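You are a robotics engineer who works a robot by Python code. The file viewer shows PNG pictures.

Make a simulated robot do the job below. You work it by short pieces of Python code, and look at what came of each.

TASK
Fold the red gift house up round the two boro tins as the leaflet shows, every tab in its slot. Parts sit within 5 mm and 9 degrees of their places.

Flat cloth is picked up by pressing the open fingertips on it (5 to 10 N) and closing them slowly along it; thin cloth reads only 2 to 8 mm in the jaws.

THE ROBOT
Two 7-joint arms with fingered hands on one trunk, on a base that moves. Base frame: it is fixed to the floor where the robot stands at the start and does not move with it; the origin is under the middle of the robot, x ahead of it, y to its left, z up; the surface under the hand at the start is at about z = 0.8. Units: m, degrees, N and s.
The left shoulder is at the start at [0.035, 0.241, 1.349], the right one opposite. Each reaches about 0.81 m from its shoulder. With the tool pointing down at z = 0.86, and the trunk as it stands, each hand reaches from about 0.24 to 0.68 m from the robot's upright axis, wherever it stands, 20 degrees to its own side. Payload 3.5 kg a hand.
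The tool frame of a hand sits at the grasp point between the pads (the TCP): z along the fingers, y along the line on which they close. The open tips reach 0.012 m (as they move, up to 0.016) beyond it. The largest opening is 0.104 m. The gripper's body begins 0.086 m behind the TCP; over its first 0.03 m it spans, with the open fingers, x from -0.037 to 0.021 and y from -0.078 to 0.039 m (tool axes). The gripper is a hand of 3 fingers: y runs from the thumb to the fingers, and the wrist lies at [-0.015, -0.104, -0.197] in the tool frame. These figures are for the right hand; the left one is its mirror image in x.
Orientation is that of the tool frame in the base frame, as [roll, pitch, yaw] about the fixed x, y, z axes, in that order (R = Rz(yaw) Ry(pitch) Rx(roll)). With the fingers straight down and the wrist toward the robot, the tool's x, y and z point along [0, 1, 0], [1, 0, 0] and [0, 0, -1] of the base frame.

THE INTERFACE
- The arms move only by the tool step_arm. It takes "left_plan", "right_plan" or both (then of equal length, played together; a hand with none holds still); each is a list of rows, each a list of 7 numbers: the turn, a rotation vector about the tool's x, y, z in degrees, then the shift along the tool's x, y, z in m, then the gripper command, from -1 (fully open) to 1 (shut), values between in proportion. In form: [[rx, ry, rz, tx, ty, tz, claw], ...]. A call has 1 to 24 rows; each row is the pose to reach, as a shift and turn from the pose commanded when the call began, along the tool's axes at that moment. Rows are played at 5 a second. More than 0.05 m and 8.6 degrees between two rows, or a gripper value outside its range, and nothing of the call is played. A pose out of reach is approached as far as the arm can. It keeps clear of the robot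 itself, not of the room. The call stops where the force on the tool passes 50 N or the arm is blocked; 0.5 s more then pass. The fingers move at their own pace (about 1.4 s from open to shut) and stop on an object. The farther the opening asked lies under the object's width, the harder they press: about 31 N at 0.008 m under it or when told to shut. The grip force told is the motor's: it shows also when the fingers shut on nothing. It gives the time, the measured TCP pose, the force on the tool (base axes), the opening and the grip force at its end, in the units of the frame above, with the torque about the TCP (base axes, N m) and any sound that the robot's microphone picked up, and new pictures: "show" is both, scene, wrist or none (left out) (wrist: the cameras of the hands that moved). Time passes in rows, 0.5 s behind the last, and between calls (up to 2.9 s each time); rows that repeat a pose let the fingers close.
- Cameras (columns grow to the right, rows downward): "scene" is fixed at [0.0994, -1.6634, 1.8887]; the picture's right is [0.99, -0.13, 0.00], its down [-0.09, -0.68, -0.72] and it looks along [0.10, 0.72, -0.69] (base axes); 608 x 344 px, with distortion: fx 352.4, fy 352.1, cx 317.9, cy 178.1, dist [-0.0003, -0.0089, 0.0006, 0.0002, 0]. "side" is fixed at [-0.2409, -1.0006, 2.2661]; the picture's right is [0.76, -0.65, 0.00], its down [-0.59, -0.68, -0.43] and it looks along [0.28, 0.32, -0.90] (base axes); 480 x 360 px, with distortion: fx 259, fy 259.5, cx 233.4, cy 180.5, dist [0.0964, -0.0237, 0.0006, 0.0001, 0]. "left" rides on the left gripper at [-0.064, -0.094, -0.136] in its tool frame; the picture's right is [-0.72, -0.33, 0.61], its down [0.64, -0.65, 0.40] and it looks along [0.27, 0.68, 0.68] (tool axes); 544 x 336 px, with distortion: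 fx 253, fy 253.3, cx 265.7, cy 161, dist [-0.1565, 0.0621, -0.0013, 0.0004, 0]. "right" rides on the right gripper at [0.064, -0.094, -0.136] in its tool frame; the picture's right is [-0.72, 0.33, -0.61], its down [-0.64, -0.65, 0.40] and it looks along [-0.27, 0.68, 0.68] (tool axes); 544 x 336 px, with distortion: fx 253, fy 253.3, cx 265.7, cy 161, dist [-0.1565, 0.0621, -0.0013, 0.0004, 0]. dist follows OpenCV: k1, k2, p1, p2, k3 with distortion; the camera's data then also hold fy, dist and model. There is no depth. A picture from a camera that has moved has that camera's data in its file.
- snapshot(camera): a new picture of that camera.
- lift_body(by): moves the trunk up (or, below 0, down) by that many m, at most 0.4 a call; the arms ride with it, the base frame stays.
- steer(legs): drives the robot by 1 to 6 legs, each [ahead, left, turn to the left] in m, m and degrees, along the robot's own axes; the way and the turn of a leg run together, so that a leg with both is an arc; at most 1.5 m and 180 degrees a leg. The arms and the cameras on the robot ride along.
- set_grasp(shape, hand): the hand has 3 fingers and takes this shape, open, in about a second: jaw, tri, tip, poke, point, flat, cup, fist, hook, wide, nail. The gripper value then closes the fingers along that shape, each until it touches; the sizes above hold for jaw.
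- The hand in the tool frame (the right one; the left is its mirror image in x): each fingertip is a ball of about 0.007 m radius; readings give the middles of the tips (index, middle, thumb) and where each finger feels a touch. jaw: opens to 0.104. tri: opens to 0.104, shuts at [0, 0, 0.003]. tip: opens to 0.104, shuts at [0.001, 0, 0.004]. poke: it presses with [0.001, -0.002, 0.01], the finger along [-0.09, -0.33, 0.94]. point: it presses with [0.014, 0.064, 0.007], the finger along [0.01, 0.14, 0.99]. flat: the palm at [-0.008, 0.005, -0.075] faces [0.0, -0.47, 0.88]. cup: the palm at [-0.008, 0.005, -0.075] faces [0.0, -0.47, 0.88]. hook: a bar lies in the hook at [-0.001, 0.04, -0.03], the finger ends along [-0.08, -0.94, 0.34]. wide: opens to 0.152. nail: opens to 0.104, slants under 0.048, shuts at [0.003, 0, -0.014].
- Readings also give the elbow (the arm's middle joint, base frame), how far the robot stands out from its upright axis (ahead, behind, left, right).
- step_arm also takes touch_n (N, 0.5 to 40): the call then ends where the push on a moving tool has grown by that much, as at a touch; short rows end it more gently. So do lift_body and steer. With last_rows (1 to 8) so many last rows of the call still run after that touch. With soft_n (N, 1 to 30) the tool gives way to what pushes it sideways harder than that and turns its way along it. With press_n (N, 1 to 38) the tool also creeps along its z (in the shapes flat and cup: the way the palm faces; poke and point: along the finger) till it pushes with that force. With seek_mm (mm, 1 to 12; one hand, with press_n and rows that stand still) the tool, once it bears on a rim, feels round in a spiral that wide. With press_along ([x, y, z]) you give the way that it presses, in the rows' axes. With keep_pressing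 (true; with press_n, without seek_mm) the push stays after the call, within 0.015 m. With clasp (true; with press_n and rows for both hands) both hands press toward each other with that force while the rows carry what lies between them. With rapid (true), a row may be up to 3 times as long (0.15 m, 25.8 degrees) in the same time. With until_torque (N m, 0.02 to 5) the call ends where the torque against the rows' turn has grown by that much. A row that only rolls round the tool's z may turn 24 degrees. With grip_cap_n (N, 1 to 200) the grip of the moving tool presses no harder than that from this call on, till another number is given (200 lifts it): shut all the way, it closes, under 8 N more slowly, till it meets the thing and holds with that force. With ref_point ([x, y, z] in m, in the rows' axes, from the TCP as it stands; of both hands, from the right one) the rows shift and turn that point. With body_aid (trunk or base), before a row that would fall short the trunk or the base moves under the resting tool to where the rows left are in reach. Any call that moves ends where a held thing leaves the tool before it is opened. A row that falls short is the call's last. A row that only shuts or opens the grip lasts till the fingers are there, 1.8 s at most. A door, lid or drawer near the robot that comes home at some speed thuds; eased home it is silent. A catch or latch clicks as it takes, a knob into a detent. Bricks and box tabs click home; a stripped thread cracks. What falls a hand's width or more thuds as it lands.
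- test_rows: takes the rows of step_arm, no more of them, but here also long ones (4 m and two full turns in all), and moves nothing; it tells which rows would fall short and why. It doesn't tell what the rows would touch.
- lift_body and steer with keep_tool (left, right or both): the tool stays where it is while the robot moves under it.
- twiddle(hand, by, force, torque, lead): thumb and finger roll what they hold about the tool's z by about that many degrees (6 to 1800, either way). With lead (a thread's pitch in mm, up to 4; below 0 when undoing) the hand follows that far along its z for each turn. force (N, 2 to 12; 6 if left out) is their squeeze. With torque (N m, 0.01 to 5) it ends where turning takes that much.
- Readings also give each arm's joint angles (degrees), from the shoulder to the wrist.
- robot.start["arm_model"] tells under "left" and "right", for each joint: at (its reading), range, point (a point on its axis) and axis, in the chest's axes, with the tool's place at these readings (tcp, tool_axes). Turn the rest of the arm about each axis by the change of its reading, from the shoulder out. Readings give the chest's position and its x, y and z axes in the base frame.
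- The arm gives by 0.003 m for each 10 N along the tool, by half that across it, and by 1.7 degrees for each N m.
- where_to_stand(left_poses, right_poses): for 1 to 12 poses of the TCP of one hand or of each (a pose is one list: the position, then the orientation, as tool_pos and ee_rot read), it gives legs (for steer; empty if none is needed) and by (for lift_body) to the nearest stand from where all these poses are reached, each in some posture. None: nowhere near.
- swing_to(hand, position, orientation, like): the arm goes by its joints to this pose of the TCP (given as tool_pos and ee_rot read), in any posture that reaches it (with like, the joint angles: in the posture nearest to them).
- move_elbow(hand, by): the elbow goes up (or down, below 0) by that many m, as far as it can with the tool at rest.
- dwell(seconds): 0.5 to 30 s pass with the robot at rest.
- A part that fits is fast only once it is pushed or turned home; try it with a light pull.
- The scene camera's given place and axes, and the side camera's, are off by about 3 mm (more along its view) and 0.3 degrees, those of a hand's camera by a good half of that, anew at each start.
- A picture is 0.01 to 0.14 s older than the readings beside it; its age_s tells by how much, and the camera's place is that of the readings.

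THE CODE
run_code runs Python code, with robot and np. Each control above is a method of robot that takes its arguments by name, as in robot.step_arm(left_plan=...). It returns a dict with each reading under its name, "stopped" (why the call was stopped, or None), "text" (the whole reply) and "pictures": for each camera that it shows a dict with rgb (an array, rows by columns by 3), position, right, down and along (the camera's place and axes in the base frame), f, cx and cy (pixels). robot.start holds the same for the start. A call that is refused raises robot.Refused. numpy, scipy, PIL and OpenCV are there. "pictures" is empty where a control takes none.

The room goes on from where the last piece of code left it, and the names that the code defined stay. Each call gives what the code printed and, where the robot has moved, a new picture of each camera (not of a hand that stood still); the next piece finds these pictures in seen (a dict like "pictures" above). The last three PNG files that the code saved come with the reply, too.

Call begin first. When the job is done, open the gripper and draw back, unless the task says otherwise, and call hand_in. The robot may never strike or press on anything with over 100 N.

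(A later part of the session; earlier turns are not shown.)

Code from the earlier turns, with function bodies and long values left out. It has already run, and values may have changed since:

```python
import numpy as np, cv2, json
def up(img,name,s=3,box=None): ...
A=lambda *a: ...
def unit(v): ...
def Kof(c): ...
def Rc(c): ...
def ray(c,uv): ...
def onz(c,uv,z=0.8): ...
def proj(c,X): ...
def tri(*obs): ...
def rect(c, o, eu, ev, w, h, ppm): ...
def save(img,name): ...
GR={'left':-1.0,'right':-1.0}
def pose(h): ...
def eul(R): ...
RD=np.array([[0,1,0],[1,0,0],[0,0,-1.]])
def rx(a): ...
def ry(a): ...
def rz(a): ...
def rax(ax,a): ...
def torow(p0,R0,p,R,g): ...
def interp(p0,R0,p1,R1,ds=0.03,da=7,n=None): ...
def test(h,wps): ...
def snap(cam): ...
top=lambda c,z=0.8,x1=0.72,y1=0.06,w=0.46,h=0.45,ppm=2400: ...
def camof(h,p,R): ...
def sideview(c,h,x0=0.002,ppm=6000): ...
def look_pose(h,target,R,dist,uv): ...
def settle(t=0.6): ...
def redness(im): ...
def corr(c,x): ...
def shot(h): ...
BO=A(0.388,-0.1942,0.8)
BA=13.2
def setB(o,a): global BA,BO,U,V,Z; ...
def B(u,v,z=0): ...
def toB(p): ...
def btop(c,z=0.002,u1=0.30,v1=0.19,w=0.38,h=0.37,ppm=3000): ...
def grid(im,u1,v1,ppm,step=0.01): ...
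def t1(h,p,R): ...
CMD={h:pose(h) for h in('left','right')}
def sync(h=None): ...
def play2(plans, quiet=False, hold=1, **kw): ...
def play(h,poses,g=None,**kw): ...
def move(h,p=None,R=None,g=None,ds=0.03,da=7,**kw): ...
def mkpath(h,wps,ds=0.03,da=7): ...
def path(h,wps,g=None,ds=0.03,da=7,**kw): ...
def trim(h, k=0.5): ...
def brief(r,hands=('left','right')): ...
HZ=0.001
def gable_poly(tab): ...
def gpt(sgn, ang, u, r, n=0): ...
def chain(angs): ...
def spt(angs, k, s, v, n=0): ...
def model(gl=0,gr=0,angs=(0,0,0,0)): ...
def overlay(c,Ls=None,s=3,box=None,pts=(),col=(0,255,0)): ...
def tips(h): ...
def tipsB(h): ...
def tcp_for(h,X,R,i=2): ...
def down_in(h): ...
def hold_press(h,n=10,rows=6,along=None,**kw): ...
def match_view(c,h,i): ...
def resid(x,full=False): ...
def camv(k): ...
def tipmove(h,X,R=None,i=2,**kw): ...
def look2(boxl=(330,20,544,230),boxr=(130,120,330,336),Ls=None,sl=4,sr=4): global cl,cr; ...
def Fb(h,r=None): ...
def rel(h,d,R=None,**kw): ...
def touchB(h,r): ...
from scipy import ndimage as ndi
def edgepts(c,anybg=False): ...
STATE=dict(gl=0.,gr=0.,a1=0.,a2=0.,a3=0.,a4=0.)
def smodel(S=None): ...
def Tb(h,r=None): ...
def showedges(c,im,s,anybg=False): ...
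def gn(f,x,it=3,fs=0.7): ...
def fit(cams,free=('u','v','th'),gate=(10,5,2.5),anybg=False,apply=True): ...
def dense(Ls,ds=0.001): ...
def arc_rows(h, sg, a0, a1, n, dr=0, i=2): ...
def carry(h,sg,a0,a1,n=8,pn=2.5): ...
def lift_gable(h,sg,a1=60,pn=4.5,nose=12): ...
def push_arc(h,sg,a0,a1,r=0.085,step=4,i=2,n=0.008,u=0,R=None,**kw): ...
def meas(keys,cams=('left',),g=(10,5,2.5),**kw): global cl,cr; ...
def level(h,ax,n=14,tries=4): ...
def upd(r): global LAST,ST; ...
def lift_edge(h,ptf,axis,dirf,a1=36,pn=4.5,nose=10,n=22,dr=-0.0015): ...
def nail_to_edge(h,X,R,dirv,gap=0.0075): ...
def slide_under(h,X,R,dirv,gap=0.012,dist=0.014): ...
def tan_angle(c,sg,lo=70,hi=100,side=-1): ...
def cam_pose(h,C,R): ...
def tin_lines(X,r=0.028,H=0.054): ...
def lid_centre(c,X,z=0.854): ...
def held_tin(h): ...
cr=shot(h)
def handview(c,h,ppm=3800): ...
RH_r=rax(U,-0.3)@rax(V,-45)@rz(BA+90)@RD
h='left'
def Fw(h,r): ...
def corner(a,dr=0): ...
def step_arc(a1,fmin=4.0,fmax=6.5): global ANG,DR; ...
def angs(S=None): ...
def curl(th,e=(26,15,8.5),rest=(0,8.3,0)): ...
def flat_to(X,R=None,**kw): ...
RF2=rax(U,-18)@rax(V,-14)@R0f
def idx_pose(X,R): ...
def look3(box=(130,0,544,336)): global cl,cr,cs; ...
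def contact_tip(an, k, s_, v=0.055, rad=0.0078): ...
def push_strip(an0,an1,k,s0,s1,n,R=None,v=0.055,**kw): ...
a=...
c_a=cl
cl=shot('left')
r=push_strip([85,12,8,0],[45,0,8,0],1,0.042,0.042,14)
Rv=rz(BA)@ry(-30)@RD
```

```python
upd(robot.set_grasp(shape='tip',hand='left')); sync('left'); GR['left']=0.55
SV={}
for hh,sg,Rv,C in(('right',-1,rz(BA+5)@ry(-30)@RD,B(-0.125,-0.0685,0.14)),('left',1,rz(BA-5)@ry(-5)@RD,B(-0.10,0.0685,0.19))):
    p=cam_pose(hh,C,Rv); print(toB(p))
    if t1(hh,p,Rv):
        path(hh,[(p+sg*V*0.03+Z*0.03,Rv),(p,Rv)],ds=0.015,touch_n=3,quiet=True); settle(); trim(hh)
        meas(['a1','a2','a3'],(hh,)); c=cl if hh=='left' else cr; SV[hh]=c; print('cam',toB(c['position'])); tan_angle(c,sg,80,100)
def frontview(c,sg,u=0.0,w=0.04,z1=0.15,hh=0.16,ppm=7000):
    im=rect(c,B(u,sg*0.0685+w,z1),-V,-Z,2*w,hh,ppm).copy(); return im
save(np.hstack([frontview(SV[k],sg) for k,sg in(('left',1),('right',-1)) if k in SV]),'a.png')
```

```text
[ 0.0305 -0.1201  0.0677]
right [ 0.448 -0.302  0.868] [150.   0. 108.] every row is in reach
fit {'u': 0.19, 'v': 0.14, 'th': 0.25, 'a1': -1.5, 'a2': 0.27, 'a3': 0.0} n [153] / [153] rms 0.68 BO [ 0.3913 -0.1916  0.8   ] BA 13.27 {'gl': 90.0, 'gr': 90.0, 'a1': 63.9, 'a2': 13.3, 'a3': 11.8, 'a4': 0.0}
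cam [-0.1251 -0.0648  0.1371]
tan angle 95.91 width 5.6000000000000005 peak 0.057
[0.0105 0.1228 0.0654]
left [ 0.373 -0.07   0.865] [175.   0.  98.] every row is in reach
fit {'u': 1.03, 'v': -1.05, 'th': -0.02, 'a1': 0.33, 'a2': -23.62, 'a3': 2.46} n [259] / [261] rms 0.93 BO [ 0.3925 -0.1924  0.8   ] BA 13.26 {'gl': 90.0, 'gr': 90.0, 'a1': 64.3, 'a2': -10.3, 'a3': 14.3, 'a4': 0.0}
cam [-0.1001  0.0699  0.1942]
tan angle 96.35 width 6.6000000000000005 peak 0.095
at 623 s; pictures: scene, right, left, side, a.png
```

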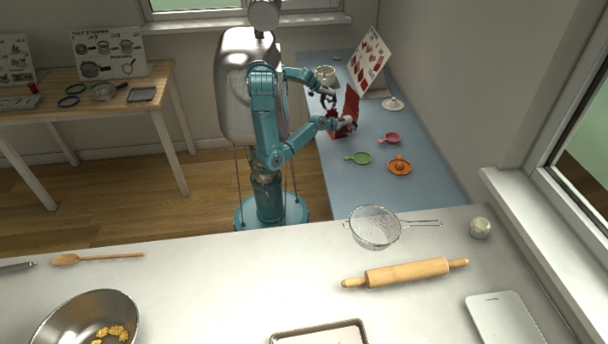

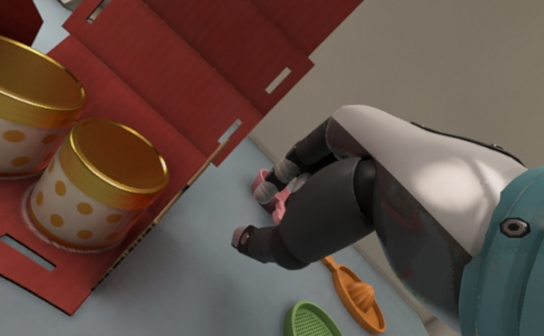

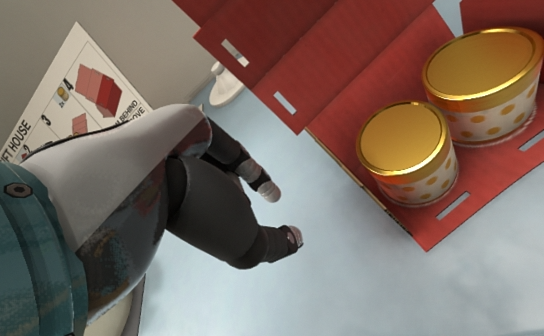

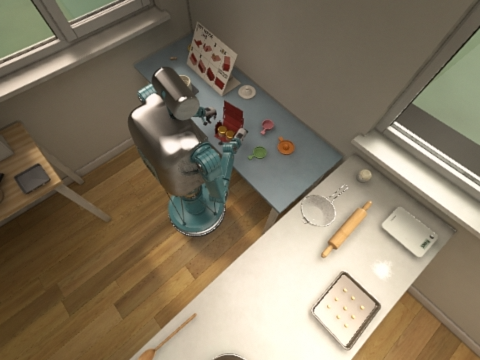

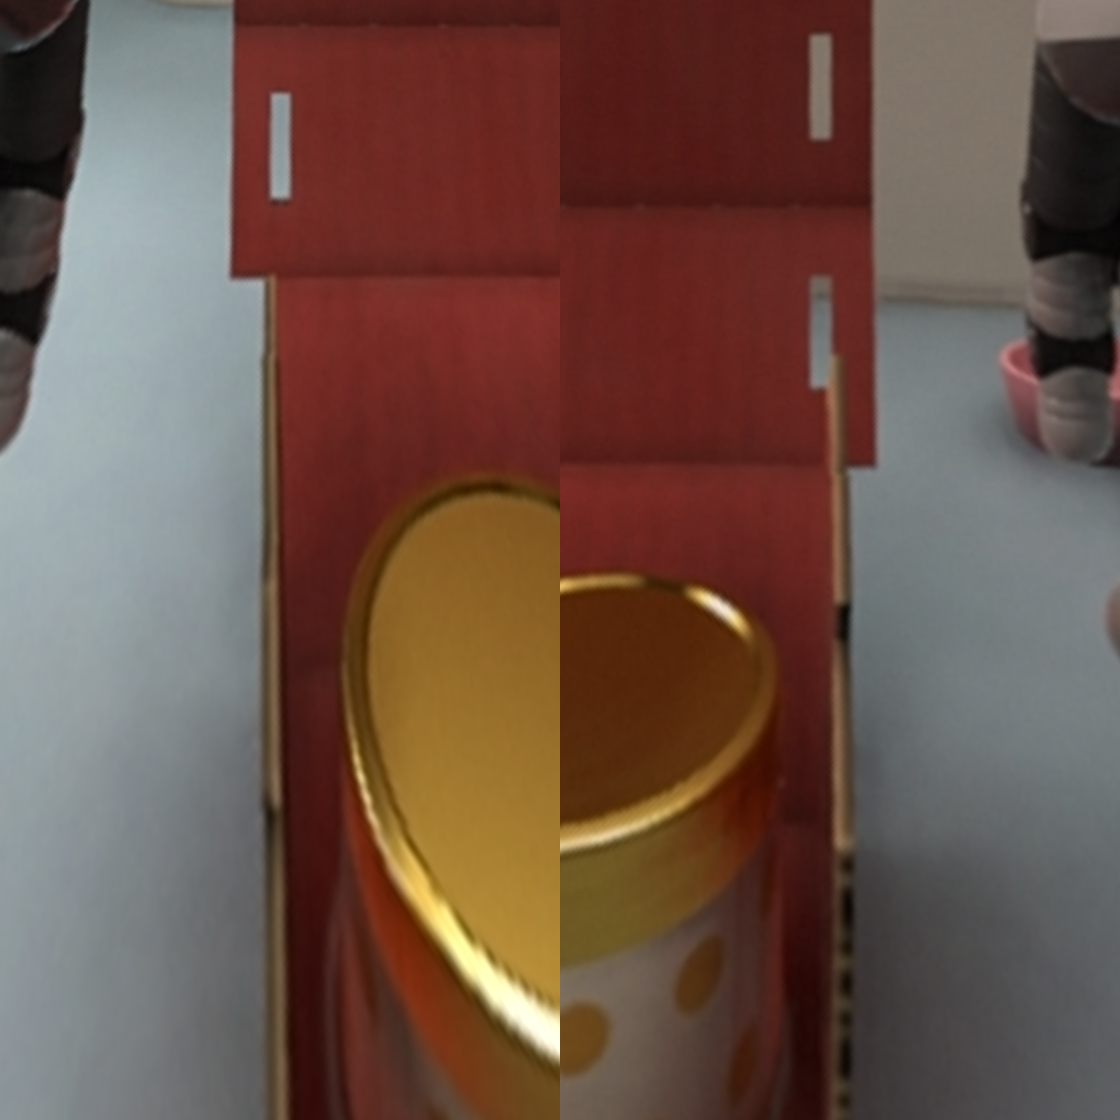

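```python
STATE.update(a1=65.,a2=13.,a3=11.8,a4=0.); setB(A(0.3918,-0.1920,0.8),13.2)
def vprofile(c,pts_uz,v0,fn,w=0.008):
    vs=np.arange(-w,w,0.0001)+v0; im=fn(c['rgb'].astype(np.float32)); acc=0
    for u,z in pts_uz:
        q=proj(c,[B(u,v,z) for v in vs]); acc=acc+ndi.map_coordinates(im,[q[:,1],q[:,0]],order=3,mode='nearest')
    return vs,acc/len(pts_uz)
def peak(vs,p):
    i=np.argmax(p[20:-20])+20; lo=max(p[:i].min(),p[i:].min()); th=0.5*(p[i]+lo)
    a=i
    while a>0 and p[a]>th: a-=1
    b=i
    while b<len(p)-1 and p[b]>th: b+=1
    return 0.5*(vs[a]+vs[b]),vs[b]-vs[a]
def align(c,sg,show=True):
    an=angs(); out={}
    G=lambda im: im[...,1]; 
    for k in(1,2):
        P_=[toB(spt(an,k,s_,0))[[0,2]] for s_ in np.linspace(0.023,0.033,5)]
        if all((0<proj(c,B(u,sg*0.068,z))[0]).all() for u,z in P_): out['slot%d'%k]=peak(*vprofile(c,P_,sg*0.068,G))
    T=lambda im: im[...,1]-im[...,2]
    pl_=gable_poly(0.009 if sg>0 else 0.0065)
    for name,(a,b) in dict(apex=(pl_[5],pl_[6]),tab=(pl_[3],pl_[4]),eave=(pl_[1],pl_[2])).items():
        P_=[(-q[0],q[1]+HZ) for q in np.linspace(a,b,9)[2:-2]]
        out[name]=peak(*vprofile(c,P_,sg*0.0685,T,0.006))
    print('cam v',round(toB(c['position'])[1]*1000,1),{k:(round(abs(v[0])*1000,2),round(v[1]*1000,1)) for k,v in out.items()})
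    return out
o=align(SV['left'],1); o=align(SV['right'],-1)
save(np.hstack([overlay(SV['left'],smodel(),3,(180,0,480,290)),overlay(SV['right'],smodel(),3,(30,30,330,320))]),'a.png')
```

```text
cam v 69.3 {'slot1': (np.float64(67.05), np.float64(4.9)), 'slot2': (np.float64(66.95), np.float64(4.9)), 'apex': (np.float64(69.2), np.float64(2.0)), 'tab': (np.float64(69.15), np.float64(1.9)), 'eave': (np.float64(68.65), np.float64(2.1))}
cam v -64.4 {'slot1': (np.float64(67.3), np.float64(5.0)), 'slot2': (np.float64(67.3), np.float64(5.0)), 'apex': (np.float64(68.2), np.float64(2.4)), 'tab': (np.float64(68.0), np.float64(1.8)), 'eave': (np.float64(67.8), np.float64(2.0))}
at 623 s; pictures: a.png
```

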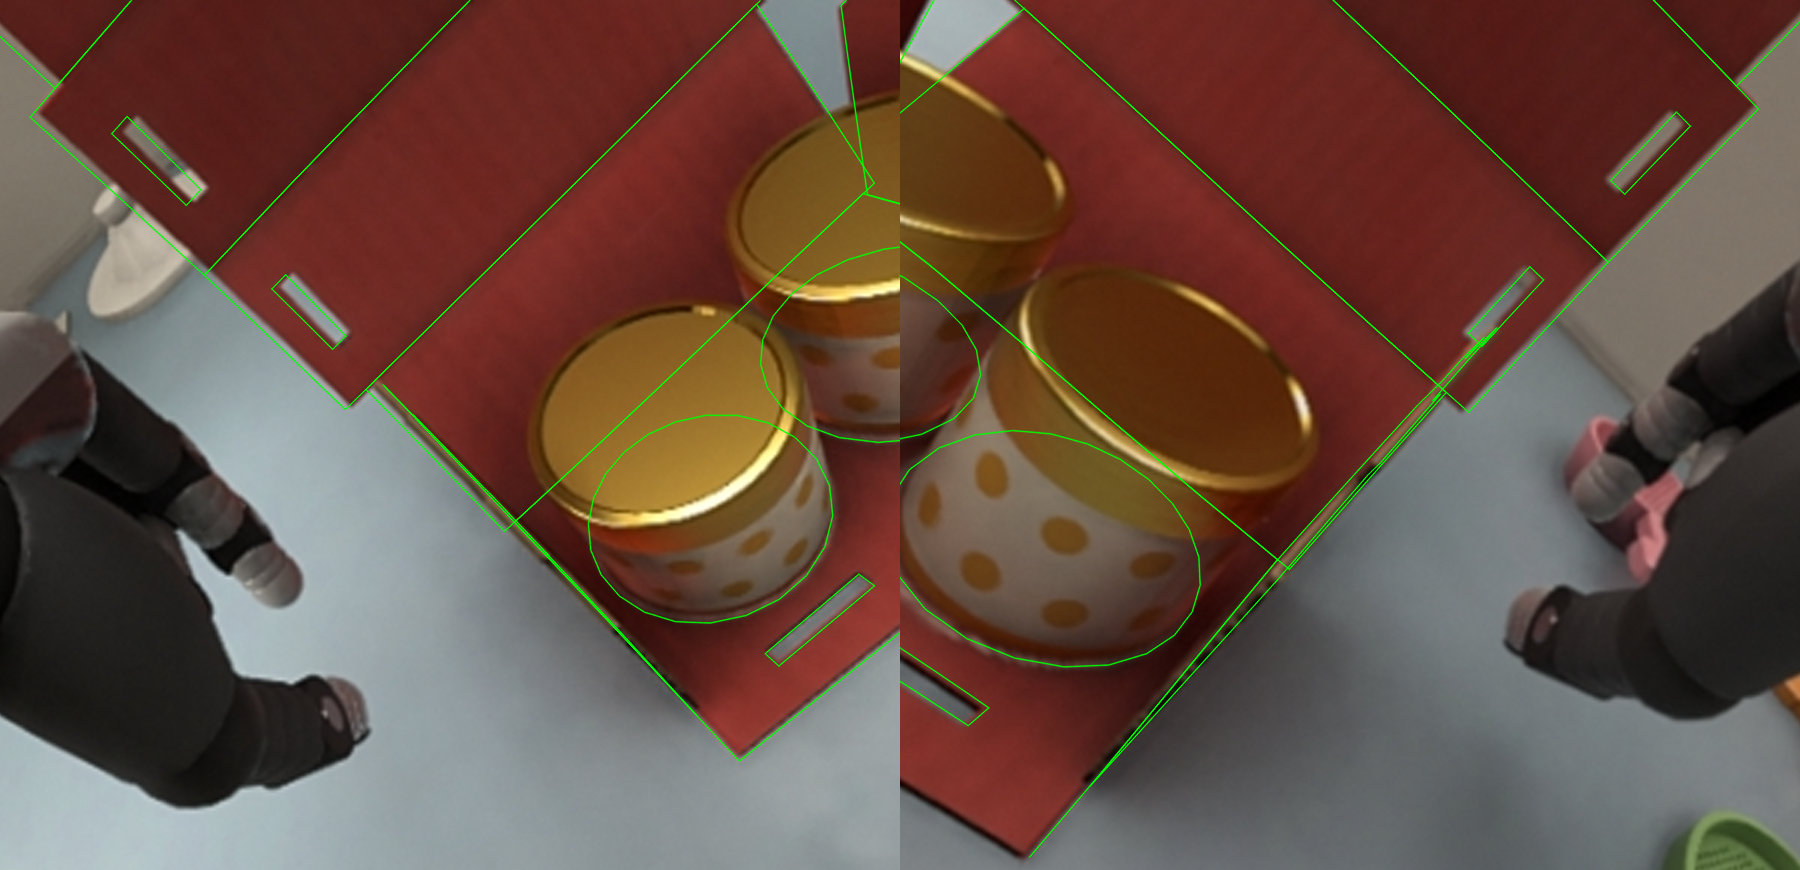

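```python
VIEW={k:CMD[k] for k in CMD}
def lean_gable(hh,sg,inward,secs,z=0.078):
    R=rax(U,-sg*25)@rz(BA)@RD
    X=B(-0.004,sg*0.0765,z)
    move(hh,X+sg*V*0.02-R@A(0,0,0.004),R,g=0.75,ds=0.015,quiet=True,hold=2)
    r=move(hh,X-sg*V*inward-R@A(0,0,0.004),R,ds=0.003,quiet=True,hold=2); print(tipsB(hh)[[0,2]].tolist(),Fb(hh,r))
    c=shot(hh); settle(secs)
    move(hh,X+sg*V*0.02-R@A(0,0,0.004),R,ds=0.004,quiet=True)
    move(hh,*VIEW[hh],g=0.55,ds=0.015,quiet=True); settle()
    c2=shot(hh); align(c2,sg); return c,c2
c,c2=lean_gable('left',1,0.0075,8)
save(np.hstack([overlay(c,smodel(),3,(180,0,480,290)),overlay(c2,smodel(),3,(180,0,480,290))]),'a.png')
```

```text
[[8.3, 70.4, 78.1], [-18.9, 70.3, 78.8]] [-0.1  0.   0.4]
cam v 69.6 {'slot1': (np.float64(67.2), np.float64(5.0)), 'slot2': (np.float64(67.1), np.float64(5.0)), 'apex': (np.float64(68.6), np.float64(2.2)), 'tab': (np.float64(68.6), np.float64(2.2)), 'eave': (np.float64(68.25), np.float64(2.1))}
at 639 s; pictures: scene, side, a.png
```

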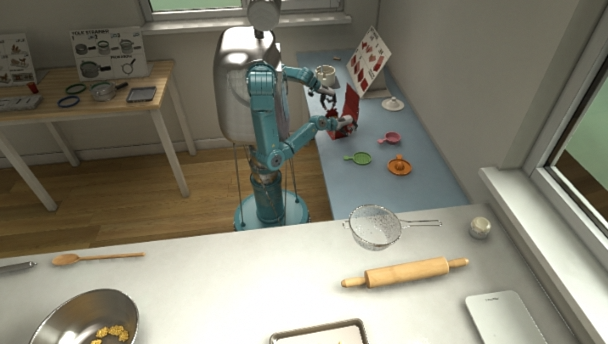

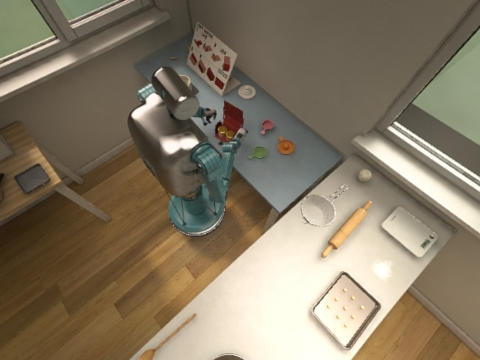

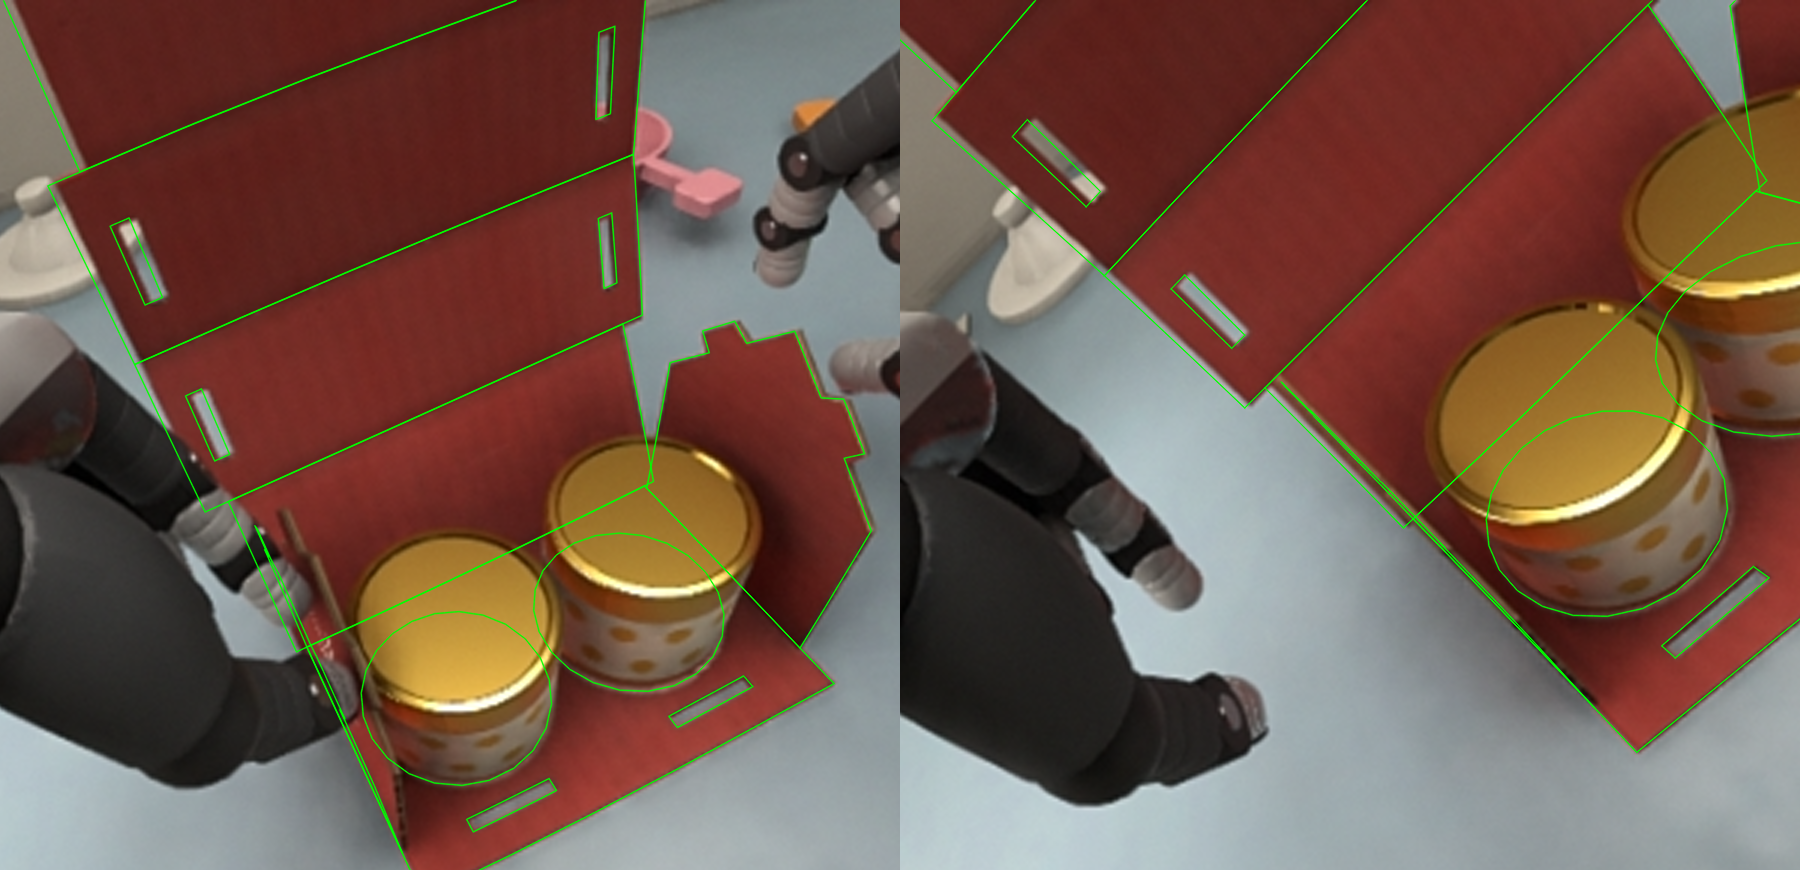

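```python
import inspect
settle(2)
cl=shot('left'); cr=shot('right'); align(cl,1); align(cr,-1)
save(np.hstack([overlay(cl,None,1.6,(0,0,544,336)),overlay(cr,None,1.6,(0,0,544,336))]),'a.png')
```

```text
cam v 69.6 {'slot1': (np.float64(67.15), np.float64(4.9)), 'slot2': (np.float64(67.1), np.float64(5.0)), 'apex': (np.float64(68.6), np.float64(2.2)), 'tab': (np.float64(68.6), np.float64(2.2)), 'eave': (np.float64(68.2), np.float64(2.0))}
cam v -64.4 {'slot1': (np.float64(67.3), np.float64(5.0)), 'slot2': (np.float64(67.3), np.float64(5.0)), 'apex': (np.float64(68.2), np.float64(2.4)), 'tab': (np.float64(68.05), np.float64(1.9)), 'eave': (np.float64(67.85), np.float64(1.9))}
at 641 s; pictures: scene, side, a.png
```

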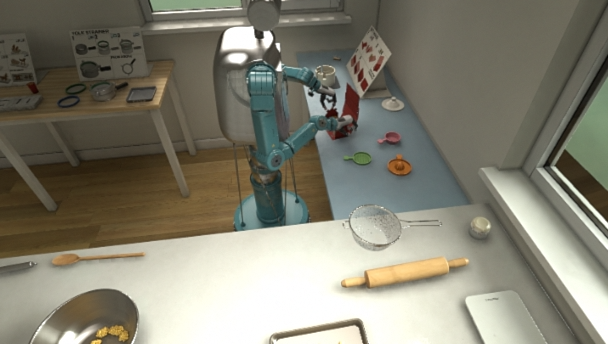

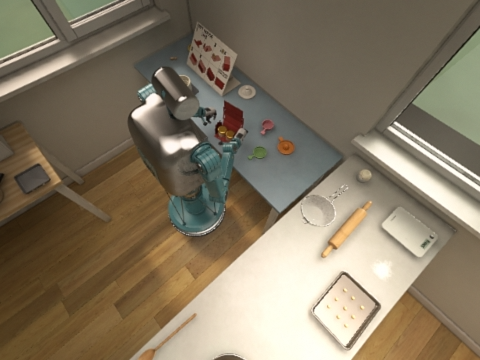

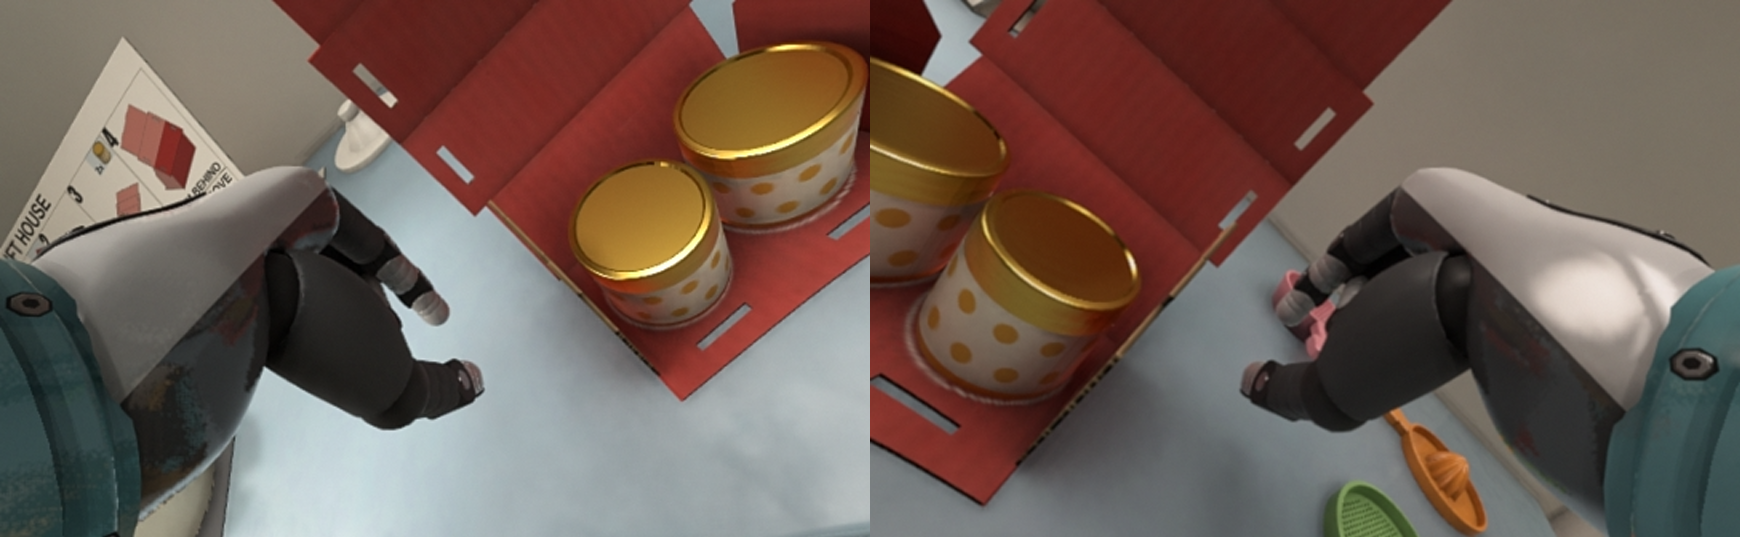

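```python
c1,c2=lean_gable('left',1,0.009,20)
save(np.hstack([overlay(c1,None,1.6,(0,0,544,336)),overlay(c2,None,1.6,(0,0,544,336))]),'a.png')
```

```text
[[8.1, 67.5, 77.9], [-20.5, 67.6, 79.6]] [-0.  -0.2 -0.1]
cam v 70.8 {'slot1': (np.float64(68.15), np.float64(4.9)), 'slot2': (np.float64(67.95), np.float64(4.7)), 'apex': (np.float64(69.35), np.float64(2.3)), 'tab': (np.float64(69.25), np.float64(2.1)), 'eave': (np.float64(68.95), np.float64(2.1))}
at 669 s; pictures: scene, side, a.png
```

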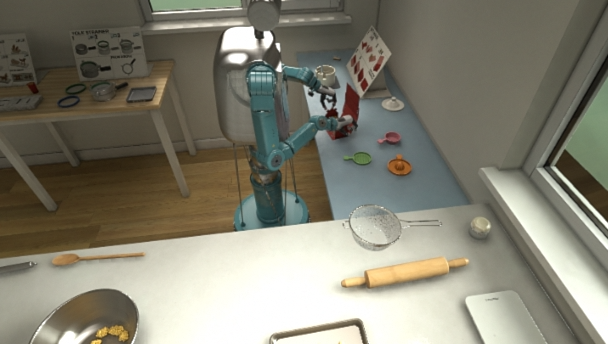

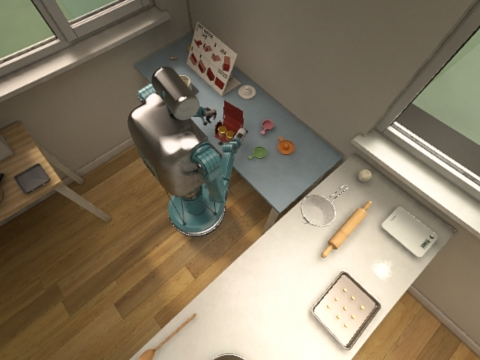

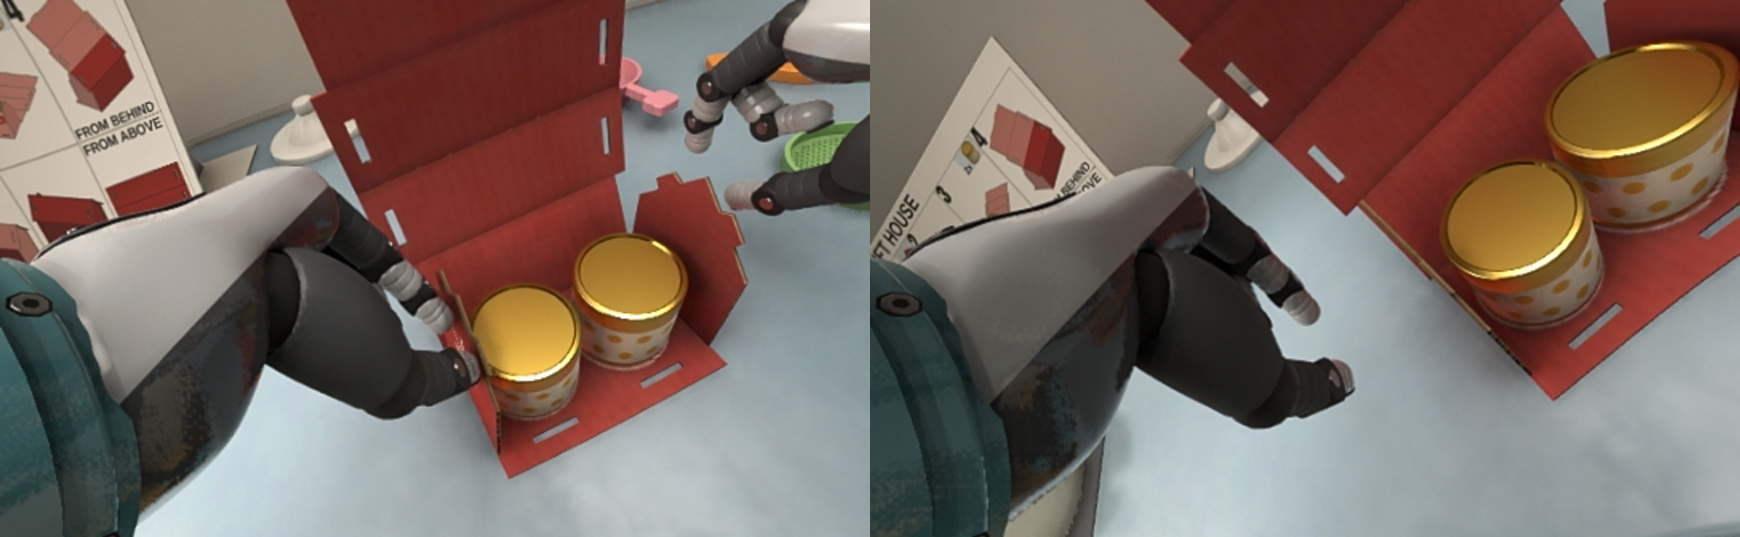

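```python
c1,c2=lean_gable('left',1,0.0115,28)
c3,c4=lean_gable('right',-1,0.0085,15)
save(np.hstack([overlay(c1,None,1.6,(0,0,544,336)),overlay(c3,None,1.6,(0,0,544,336))]),'a.png')
```

```text
[[7.1, 64.4, 81.2], [-19.1, 65.4, 81.2]] [-0.1  0.3 -0.4]
cam v 69.8 {'slot1': (np.float64(67.3), np.float64(4.8)), 'slot2': (np.float64(67.1), np.float64(4.8)), 'apex': (np.float64(68.6), np.float64(2.2)), 'tab': (np.float64(68.45), np.float64(2.1)), 'eave': (np.float64(68.15), np.float64(2.1))}
[[9.4, -68.3, 79.3], [-18.6, -69.8, 79.9]] [-0.2  0.2  0.2]
cam v -64.8 {'slot1': (np.float64(68.3), np.float64(5.0)), 'slot2': (np.float64(68.35), np.float64(4.9)), 'apex': (np.float64(68.0), np.float64(2.2)), 'tab': (np.float64(67.85), np.float64(1.9)), 'eave': (np.float64(67.85), np.float64(1.9))}
at 729 s; pictures: scene, side, a.png
```

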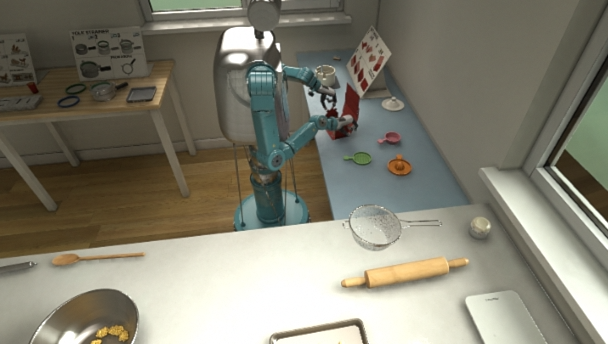

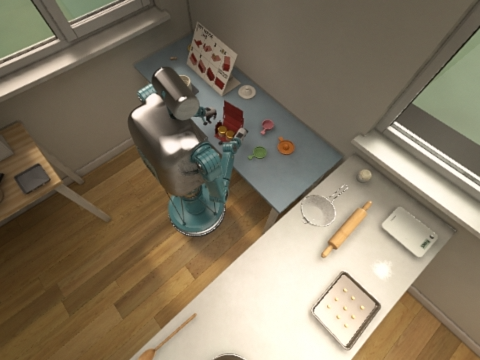

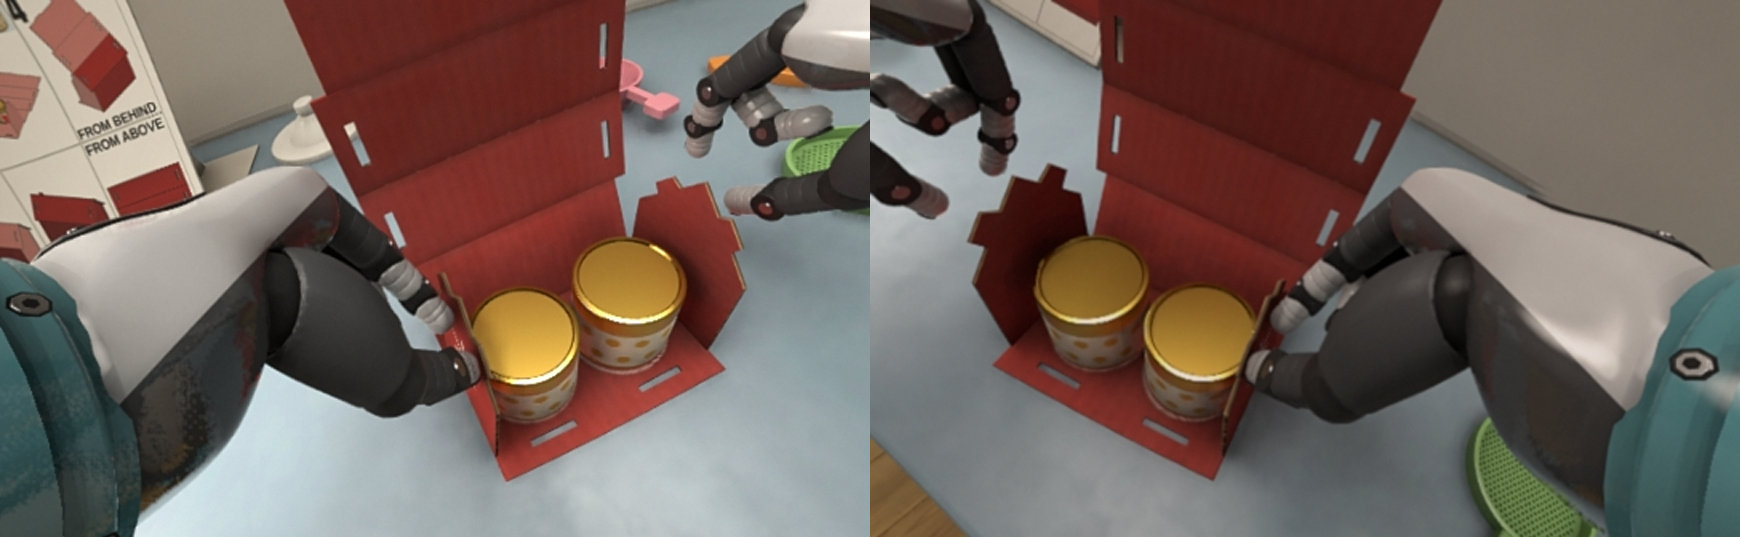

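```python
print(BO,BA,STATE)
meas(('a1','a2','a3'),cams=('left','right'),g=(6,3,2))
print(BO,BA,STATE)
save(np.hstack([overlay(cl,smodel(),2.4,(180,0,544,336)),overlay(cr,smodel(),2.4,(0,0,364,336))]),'a.png')
print(RH_r, RF2)
```

```text
[ 0.3918 -0.192   0.8   ] 13.2 {'gl': 90.0, 'gr': 90.0, 'a1': 65.0, 'a2': 13.0, 'a3': 11.8, 'a4': 0.0}
fit {'u': 0.06, 'v': -1.27, 'th': 0.21, 'a1': -1.86, 'a2': 8.73, 'a3': -63.54} n [223, 128] / [265, 129] rms 0.92 BO [ 0.3922 -0.1932  0.8   ] BA 13.41 {'gl': 90.0, 'gr': 90.0, 'a1': 63.1, 'a2': 21.7, 'a3': -51.7, 'a4': 0.0}
[ 0.3922 -0.1932  0.8   ] 13.408996335666188 {'gl': 90.0, 'gr': 90.0, 'a1': np.float64(63.14109306284096), 'a2': np.float64(21.731227559270238), 'a3': np.float64(-51.73973360463896), 'a4': 0.0}
[[-0.6867 -0.2334  0.6884]
 [-0.1687  0.9724  0.1615]
 [-0.7071 -0.0052 -0.7071]] [[ 0.9266  0.2203  0.3048]
 [ 0.2975 -0.9252 -0.2356]
 [ 0.2301  0.309  -0.9228]]
at 729 s; pictures: a.png
```

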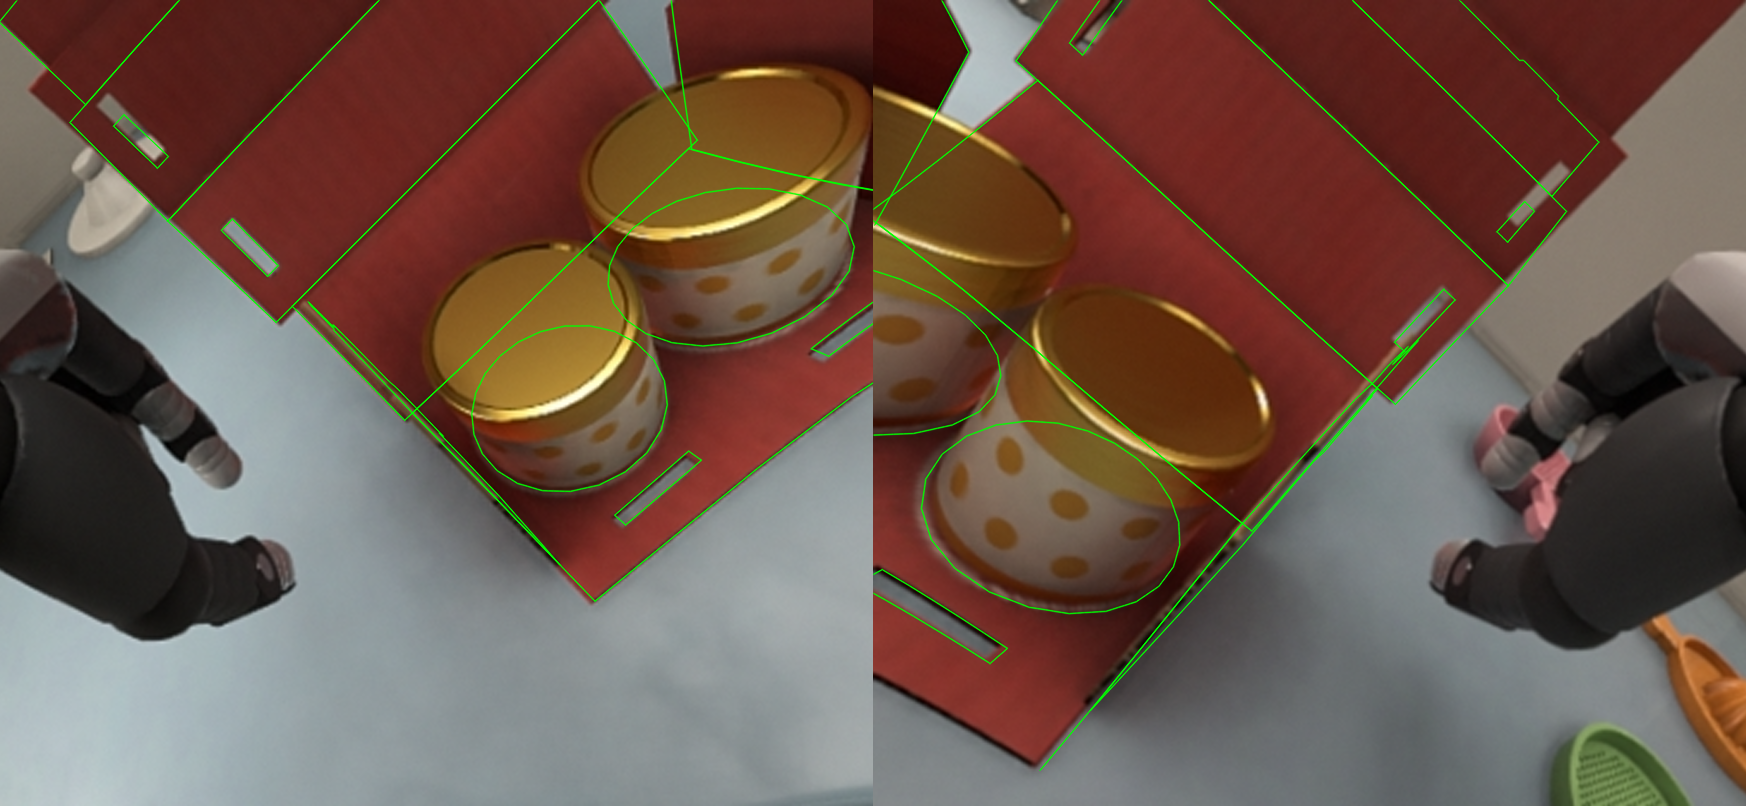

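```python
STATE.update(a1=65.,a2=13.,a3=12.)
fit([cl,cr],('u','v','th'),gate=(4,2))
RH_r=rax(U,-0.3)@rax(V,-45)@rz(BA+90)@RD
print(toB(CMD['right'][0]),CMD['right'][1])
h='right'
r=path(h,[(B(0.0,-0.14,0.10),None),(B(-0.07,-0.12,0.13),rz(BA+90)@RD),(B(-0.08,-0.03,0.10),RH_r),(B(-0.065,0,0.04),RH_r)],g=0.55,ds=0.02,hold=3)
print(tipsB(h))
look3()
```

```text
fit {'u': 0.12, 'v': -0.3, 'th': 0.15} n [201, 129] / [265, 129] rms 0.94 BO [ 0.3923 -0.1935  0.8   ] BA 13.56 {'gl': 90.0, 'gr': 90.0, 'a1': 65.0, 'a2': 13.0, 'a3': 12.0, 'a4': 0.0}
[ 0.0288 -0.1177  0.0673] [[-0.3076  0.8249  0.4743]
 [ 0.9515  0.2653  0.1557]
 [ 0.0026  0.4992 -0.8665]]
right t 735.3 B [-64.7  -1.8  40.2] rot [-179.3, 44.9, -166.4] F(uvz) [ 0.1 -0.1 -0.3] w 0.0252 gf 0.0
   extra {'left_mean force': [0.29, 0.04, -0.16], 'right_mean force': [0.01, 0.06, -0.15]}
[[-62.4  16.   38.1]
 [-91.4  -5.4  79.7]
 [-62.5 -20.4  38.1]]
at 735 s; pictures: scene, right, side, a.png
```

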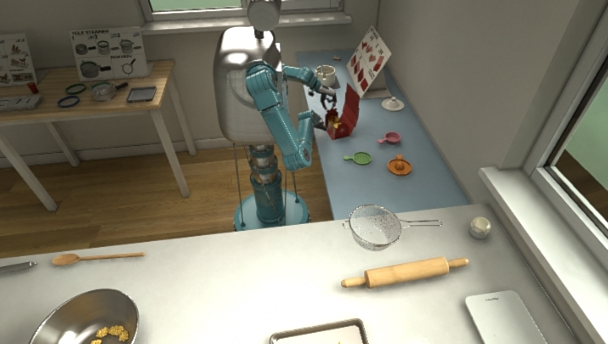

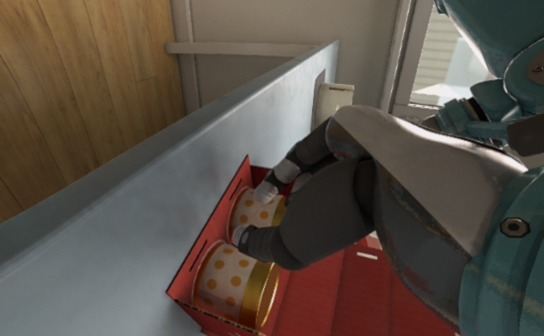

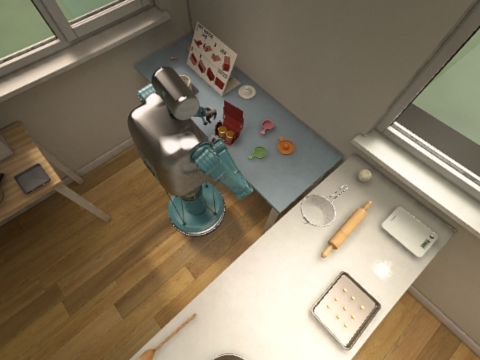

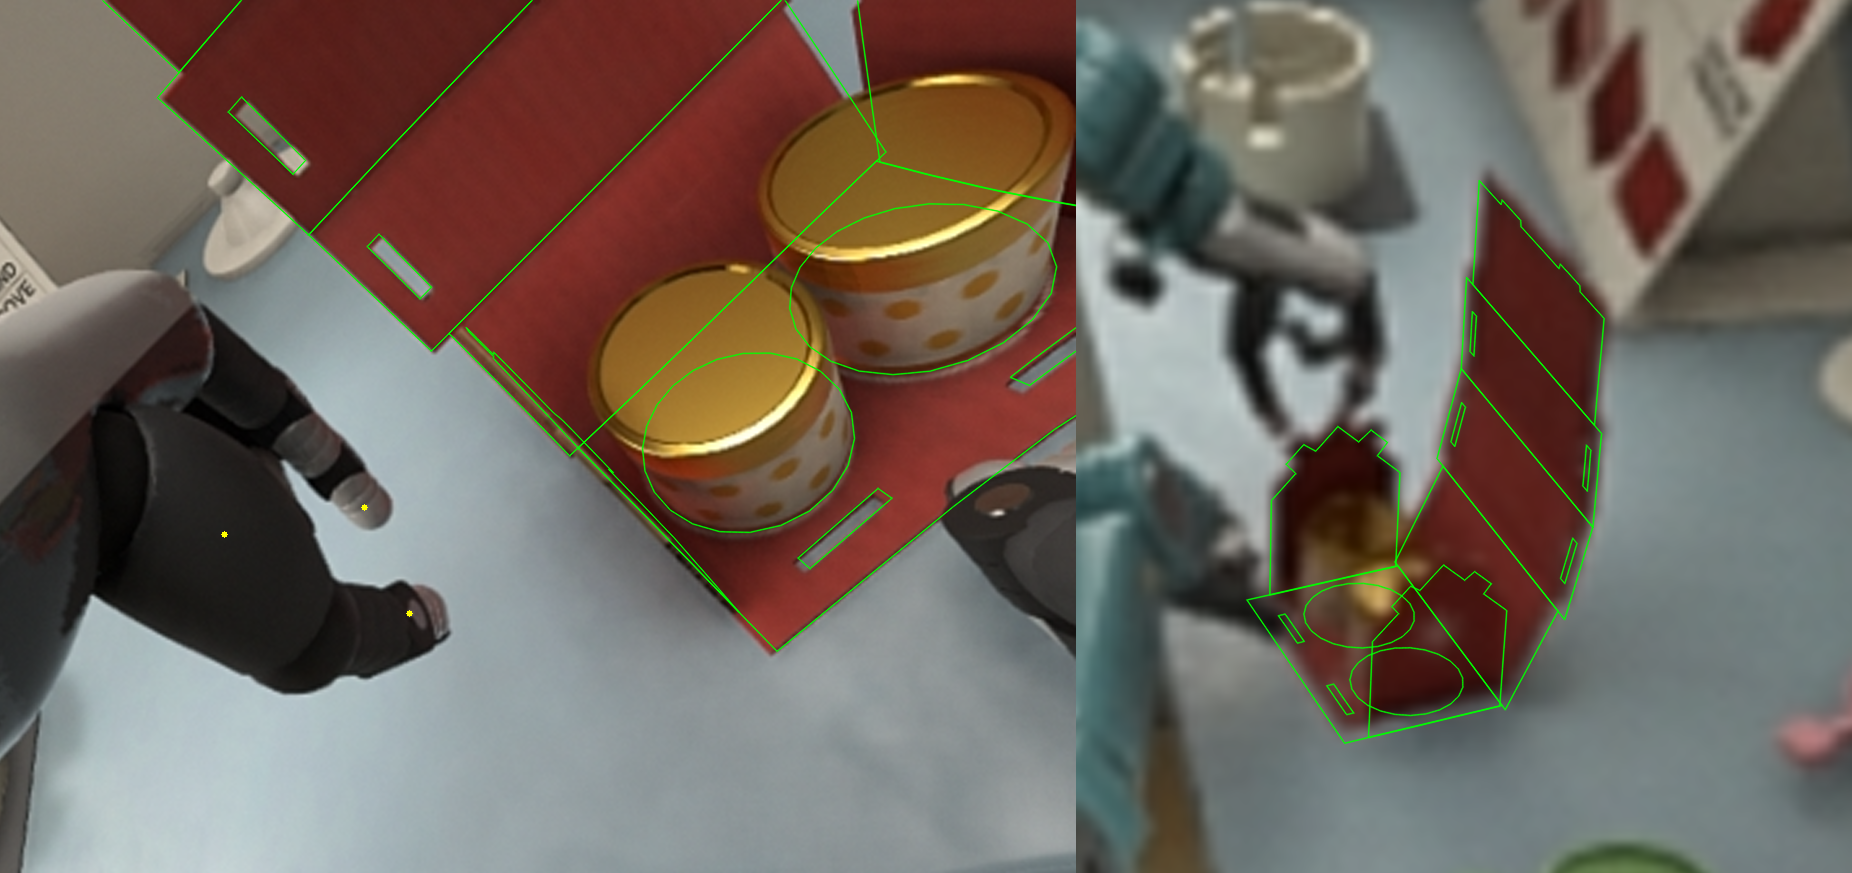

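```python
h='right'
move(h,B(-0.046,0.002,0.02),RH_r,ds=0.01,quiet=True,hold=2)
r=move(h,B(-0.046,0.002,0.004),RH_r,ds=0.001,touch_n=2.5); print(tipsB(h),touchB(h,r))
r=hold_press('right',18,10); print(tipsB(h),touchB(h,r))
h='left'
R0f=rz(BA-90)@RD; RF2=rax(U,-18)@rax(V,-14)@R0f
r=path(h,[(B(0.02,0.17,0.12),None),(B(0.06,0.22,0.15),RF2)],ds=0.025,hold=2)
upd(robot.set_grasp(shape='flat',hand='left')); GR[h]=-1; sync(h)
print(tipsB(h))
print(toB(contact_tip([45,0,8,0],1,0.042)), toB(contact_tip([65,13,12,0],1,0.042)), toB(idx_pose(contact_tip([45,0,8,0],1,0.042)+0.06*V,RF2)[0]))
look3()
```

```text
STOPPED: stopped in row 11 (right hand): the force on the tool changed by as much as was asked; the commanded pose now lies on the row's line, as far along as the tool got
right t 739.1 B [-45.6   1.8  11.2] rot [-179.3, 44.8, -166.2] F(uvz) [ 1.2 -0.1  1.1] w 0.021 gf 0.1
   extra {'right_touch': [None, None, [0.0038, -0.0217, 0.0121]], 'stopped in row 11 (right hand)': "the force on the tool changed by as much as was asked; the commanded pose now lies on the row's line, as far along as the tool got"}
[[-42.3  22.2   7.3]
 [-72.3  -1.9  50.7]
 [-43.4 -16.8   9.1]] [None, None, [-39.8, -20.0, 0.1]]
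right t 741.6 B [-44.6   3.6  10.3] rot [179.6, 45.8, -167.1] F(uvz) [-1.7 -2.  17.4] w 0.0254 gf 5.1
   extra {'left_mean force': [0.06, 0.01, 0.0], 'right_mean force': [-0.84, -1.8, 15.65], 'right_still pressing with': 18, 'right_touch': [[0.0029, 0.0194, 0.0104], None, [0.001, -0.0218, 0.0109]]}
[[-41.9  22.5   8.2]
 [-77.9   1.1  54.9]
 [-41.4 -15.6   8.9]] [[-39.1, 23.0, 1.1], None, [-37.7, -18.2, 1.9]]
left t 745.6 B [ 60.5 220.9 150.7] rot [161.3, -13.1, 17.9] F(uvz) [0.4 0.3 0.3] w 0.0218 gf 0.0
   extra {'left_mean force': [-0.46, 0.17, 0.38], 'right_mean force': [-0.97, -1.85, 16.61], 'right_still pressing with': 18, 'right_touch': [[0.0014, 0.0201, 0.0098], None, [-0.0003, -0.0222, 0.0107]]}
[[ 45.8 137.8 198.6]
 [ 68.6 131.4 194.2]
 [  4.2 180.5 200.4]]
[0.1239 0.055  0.057 ] [0.0874 0.055  0.0847] [0.1403 0.2002 0.0074]
at 746 s; pictures: scene, right, left, side, a.png
```

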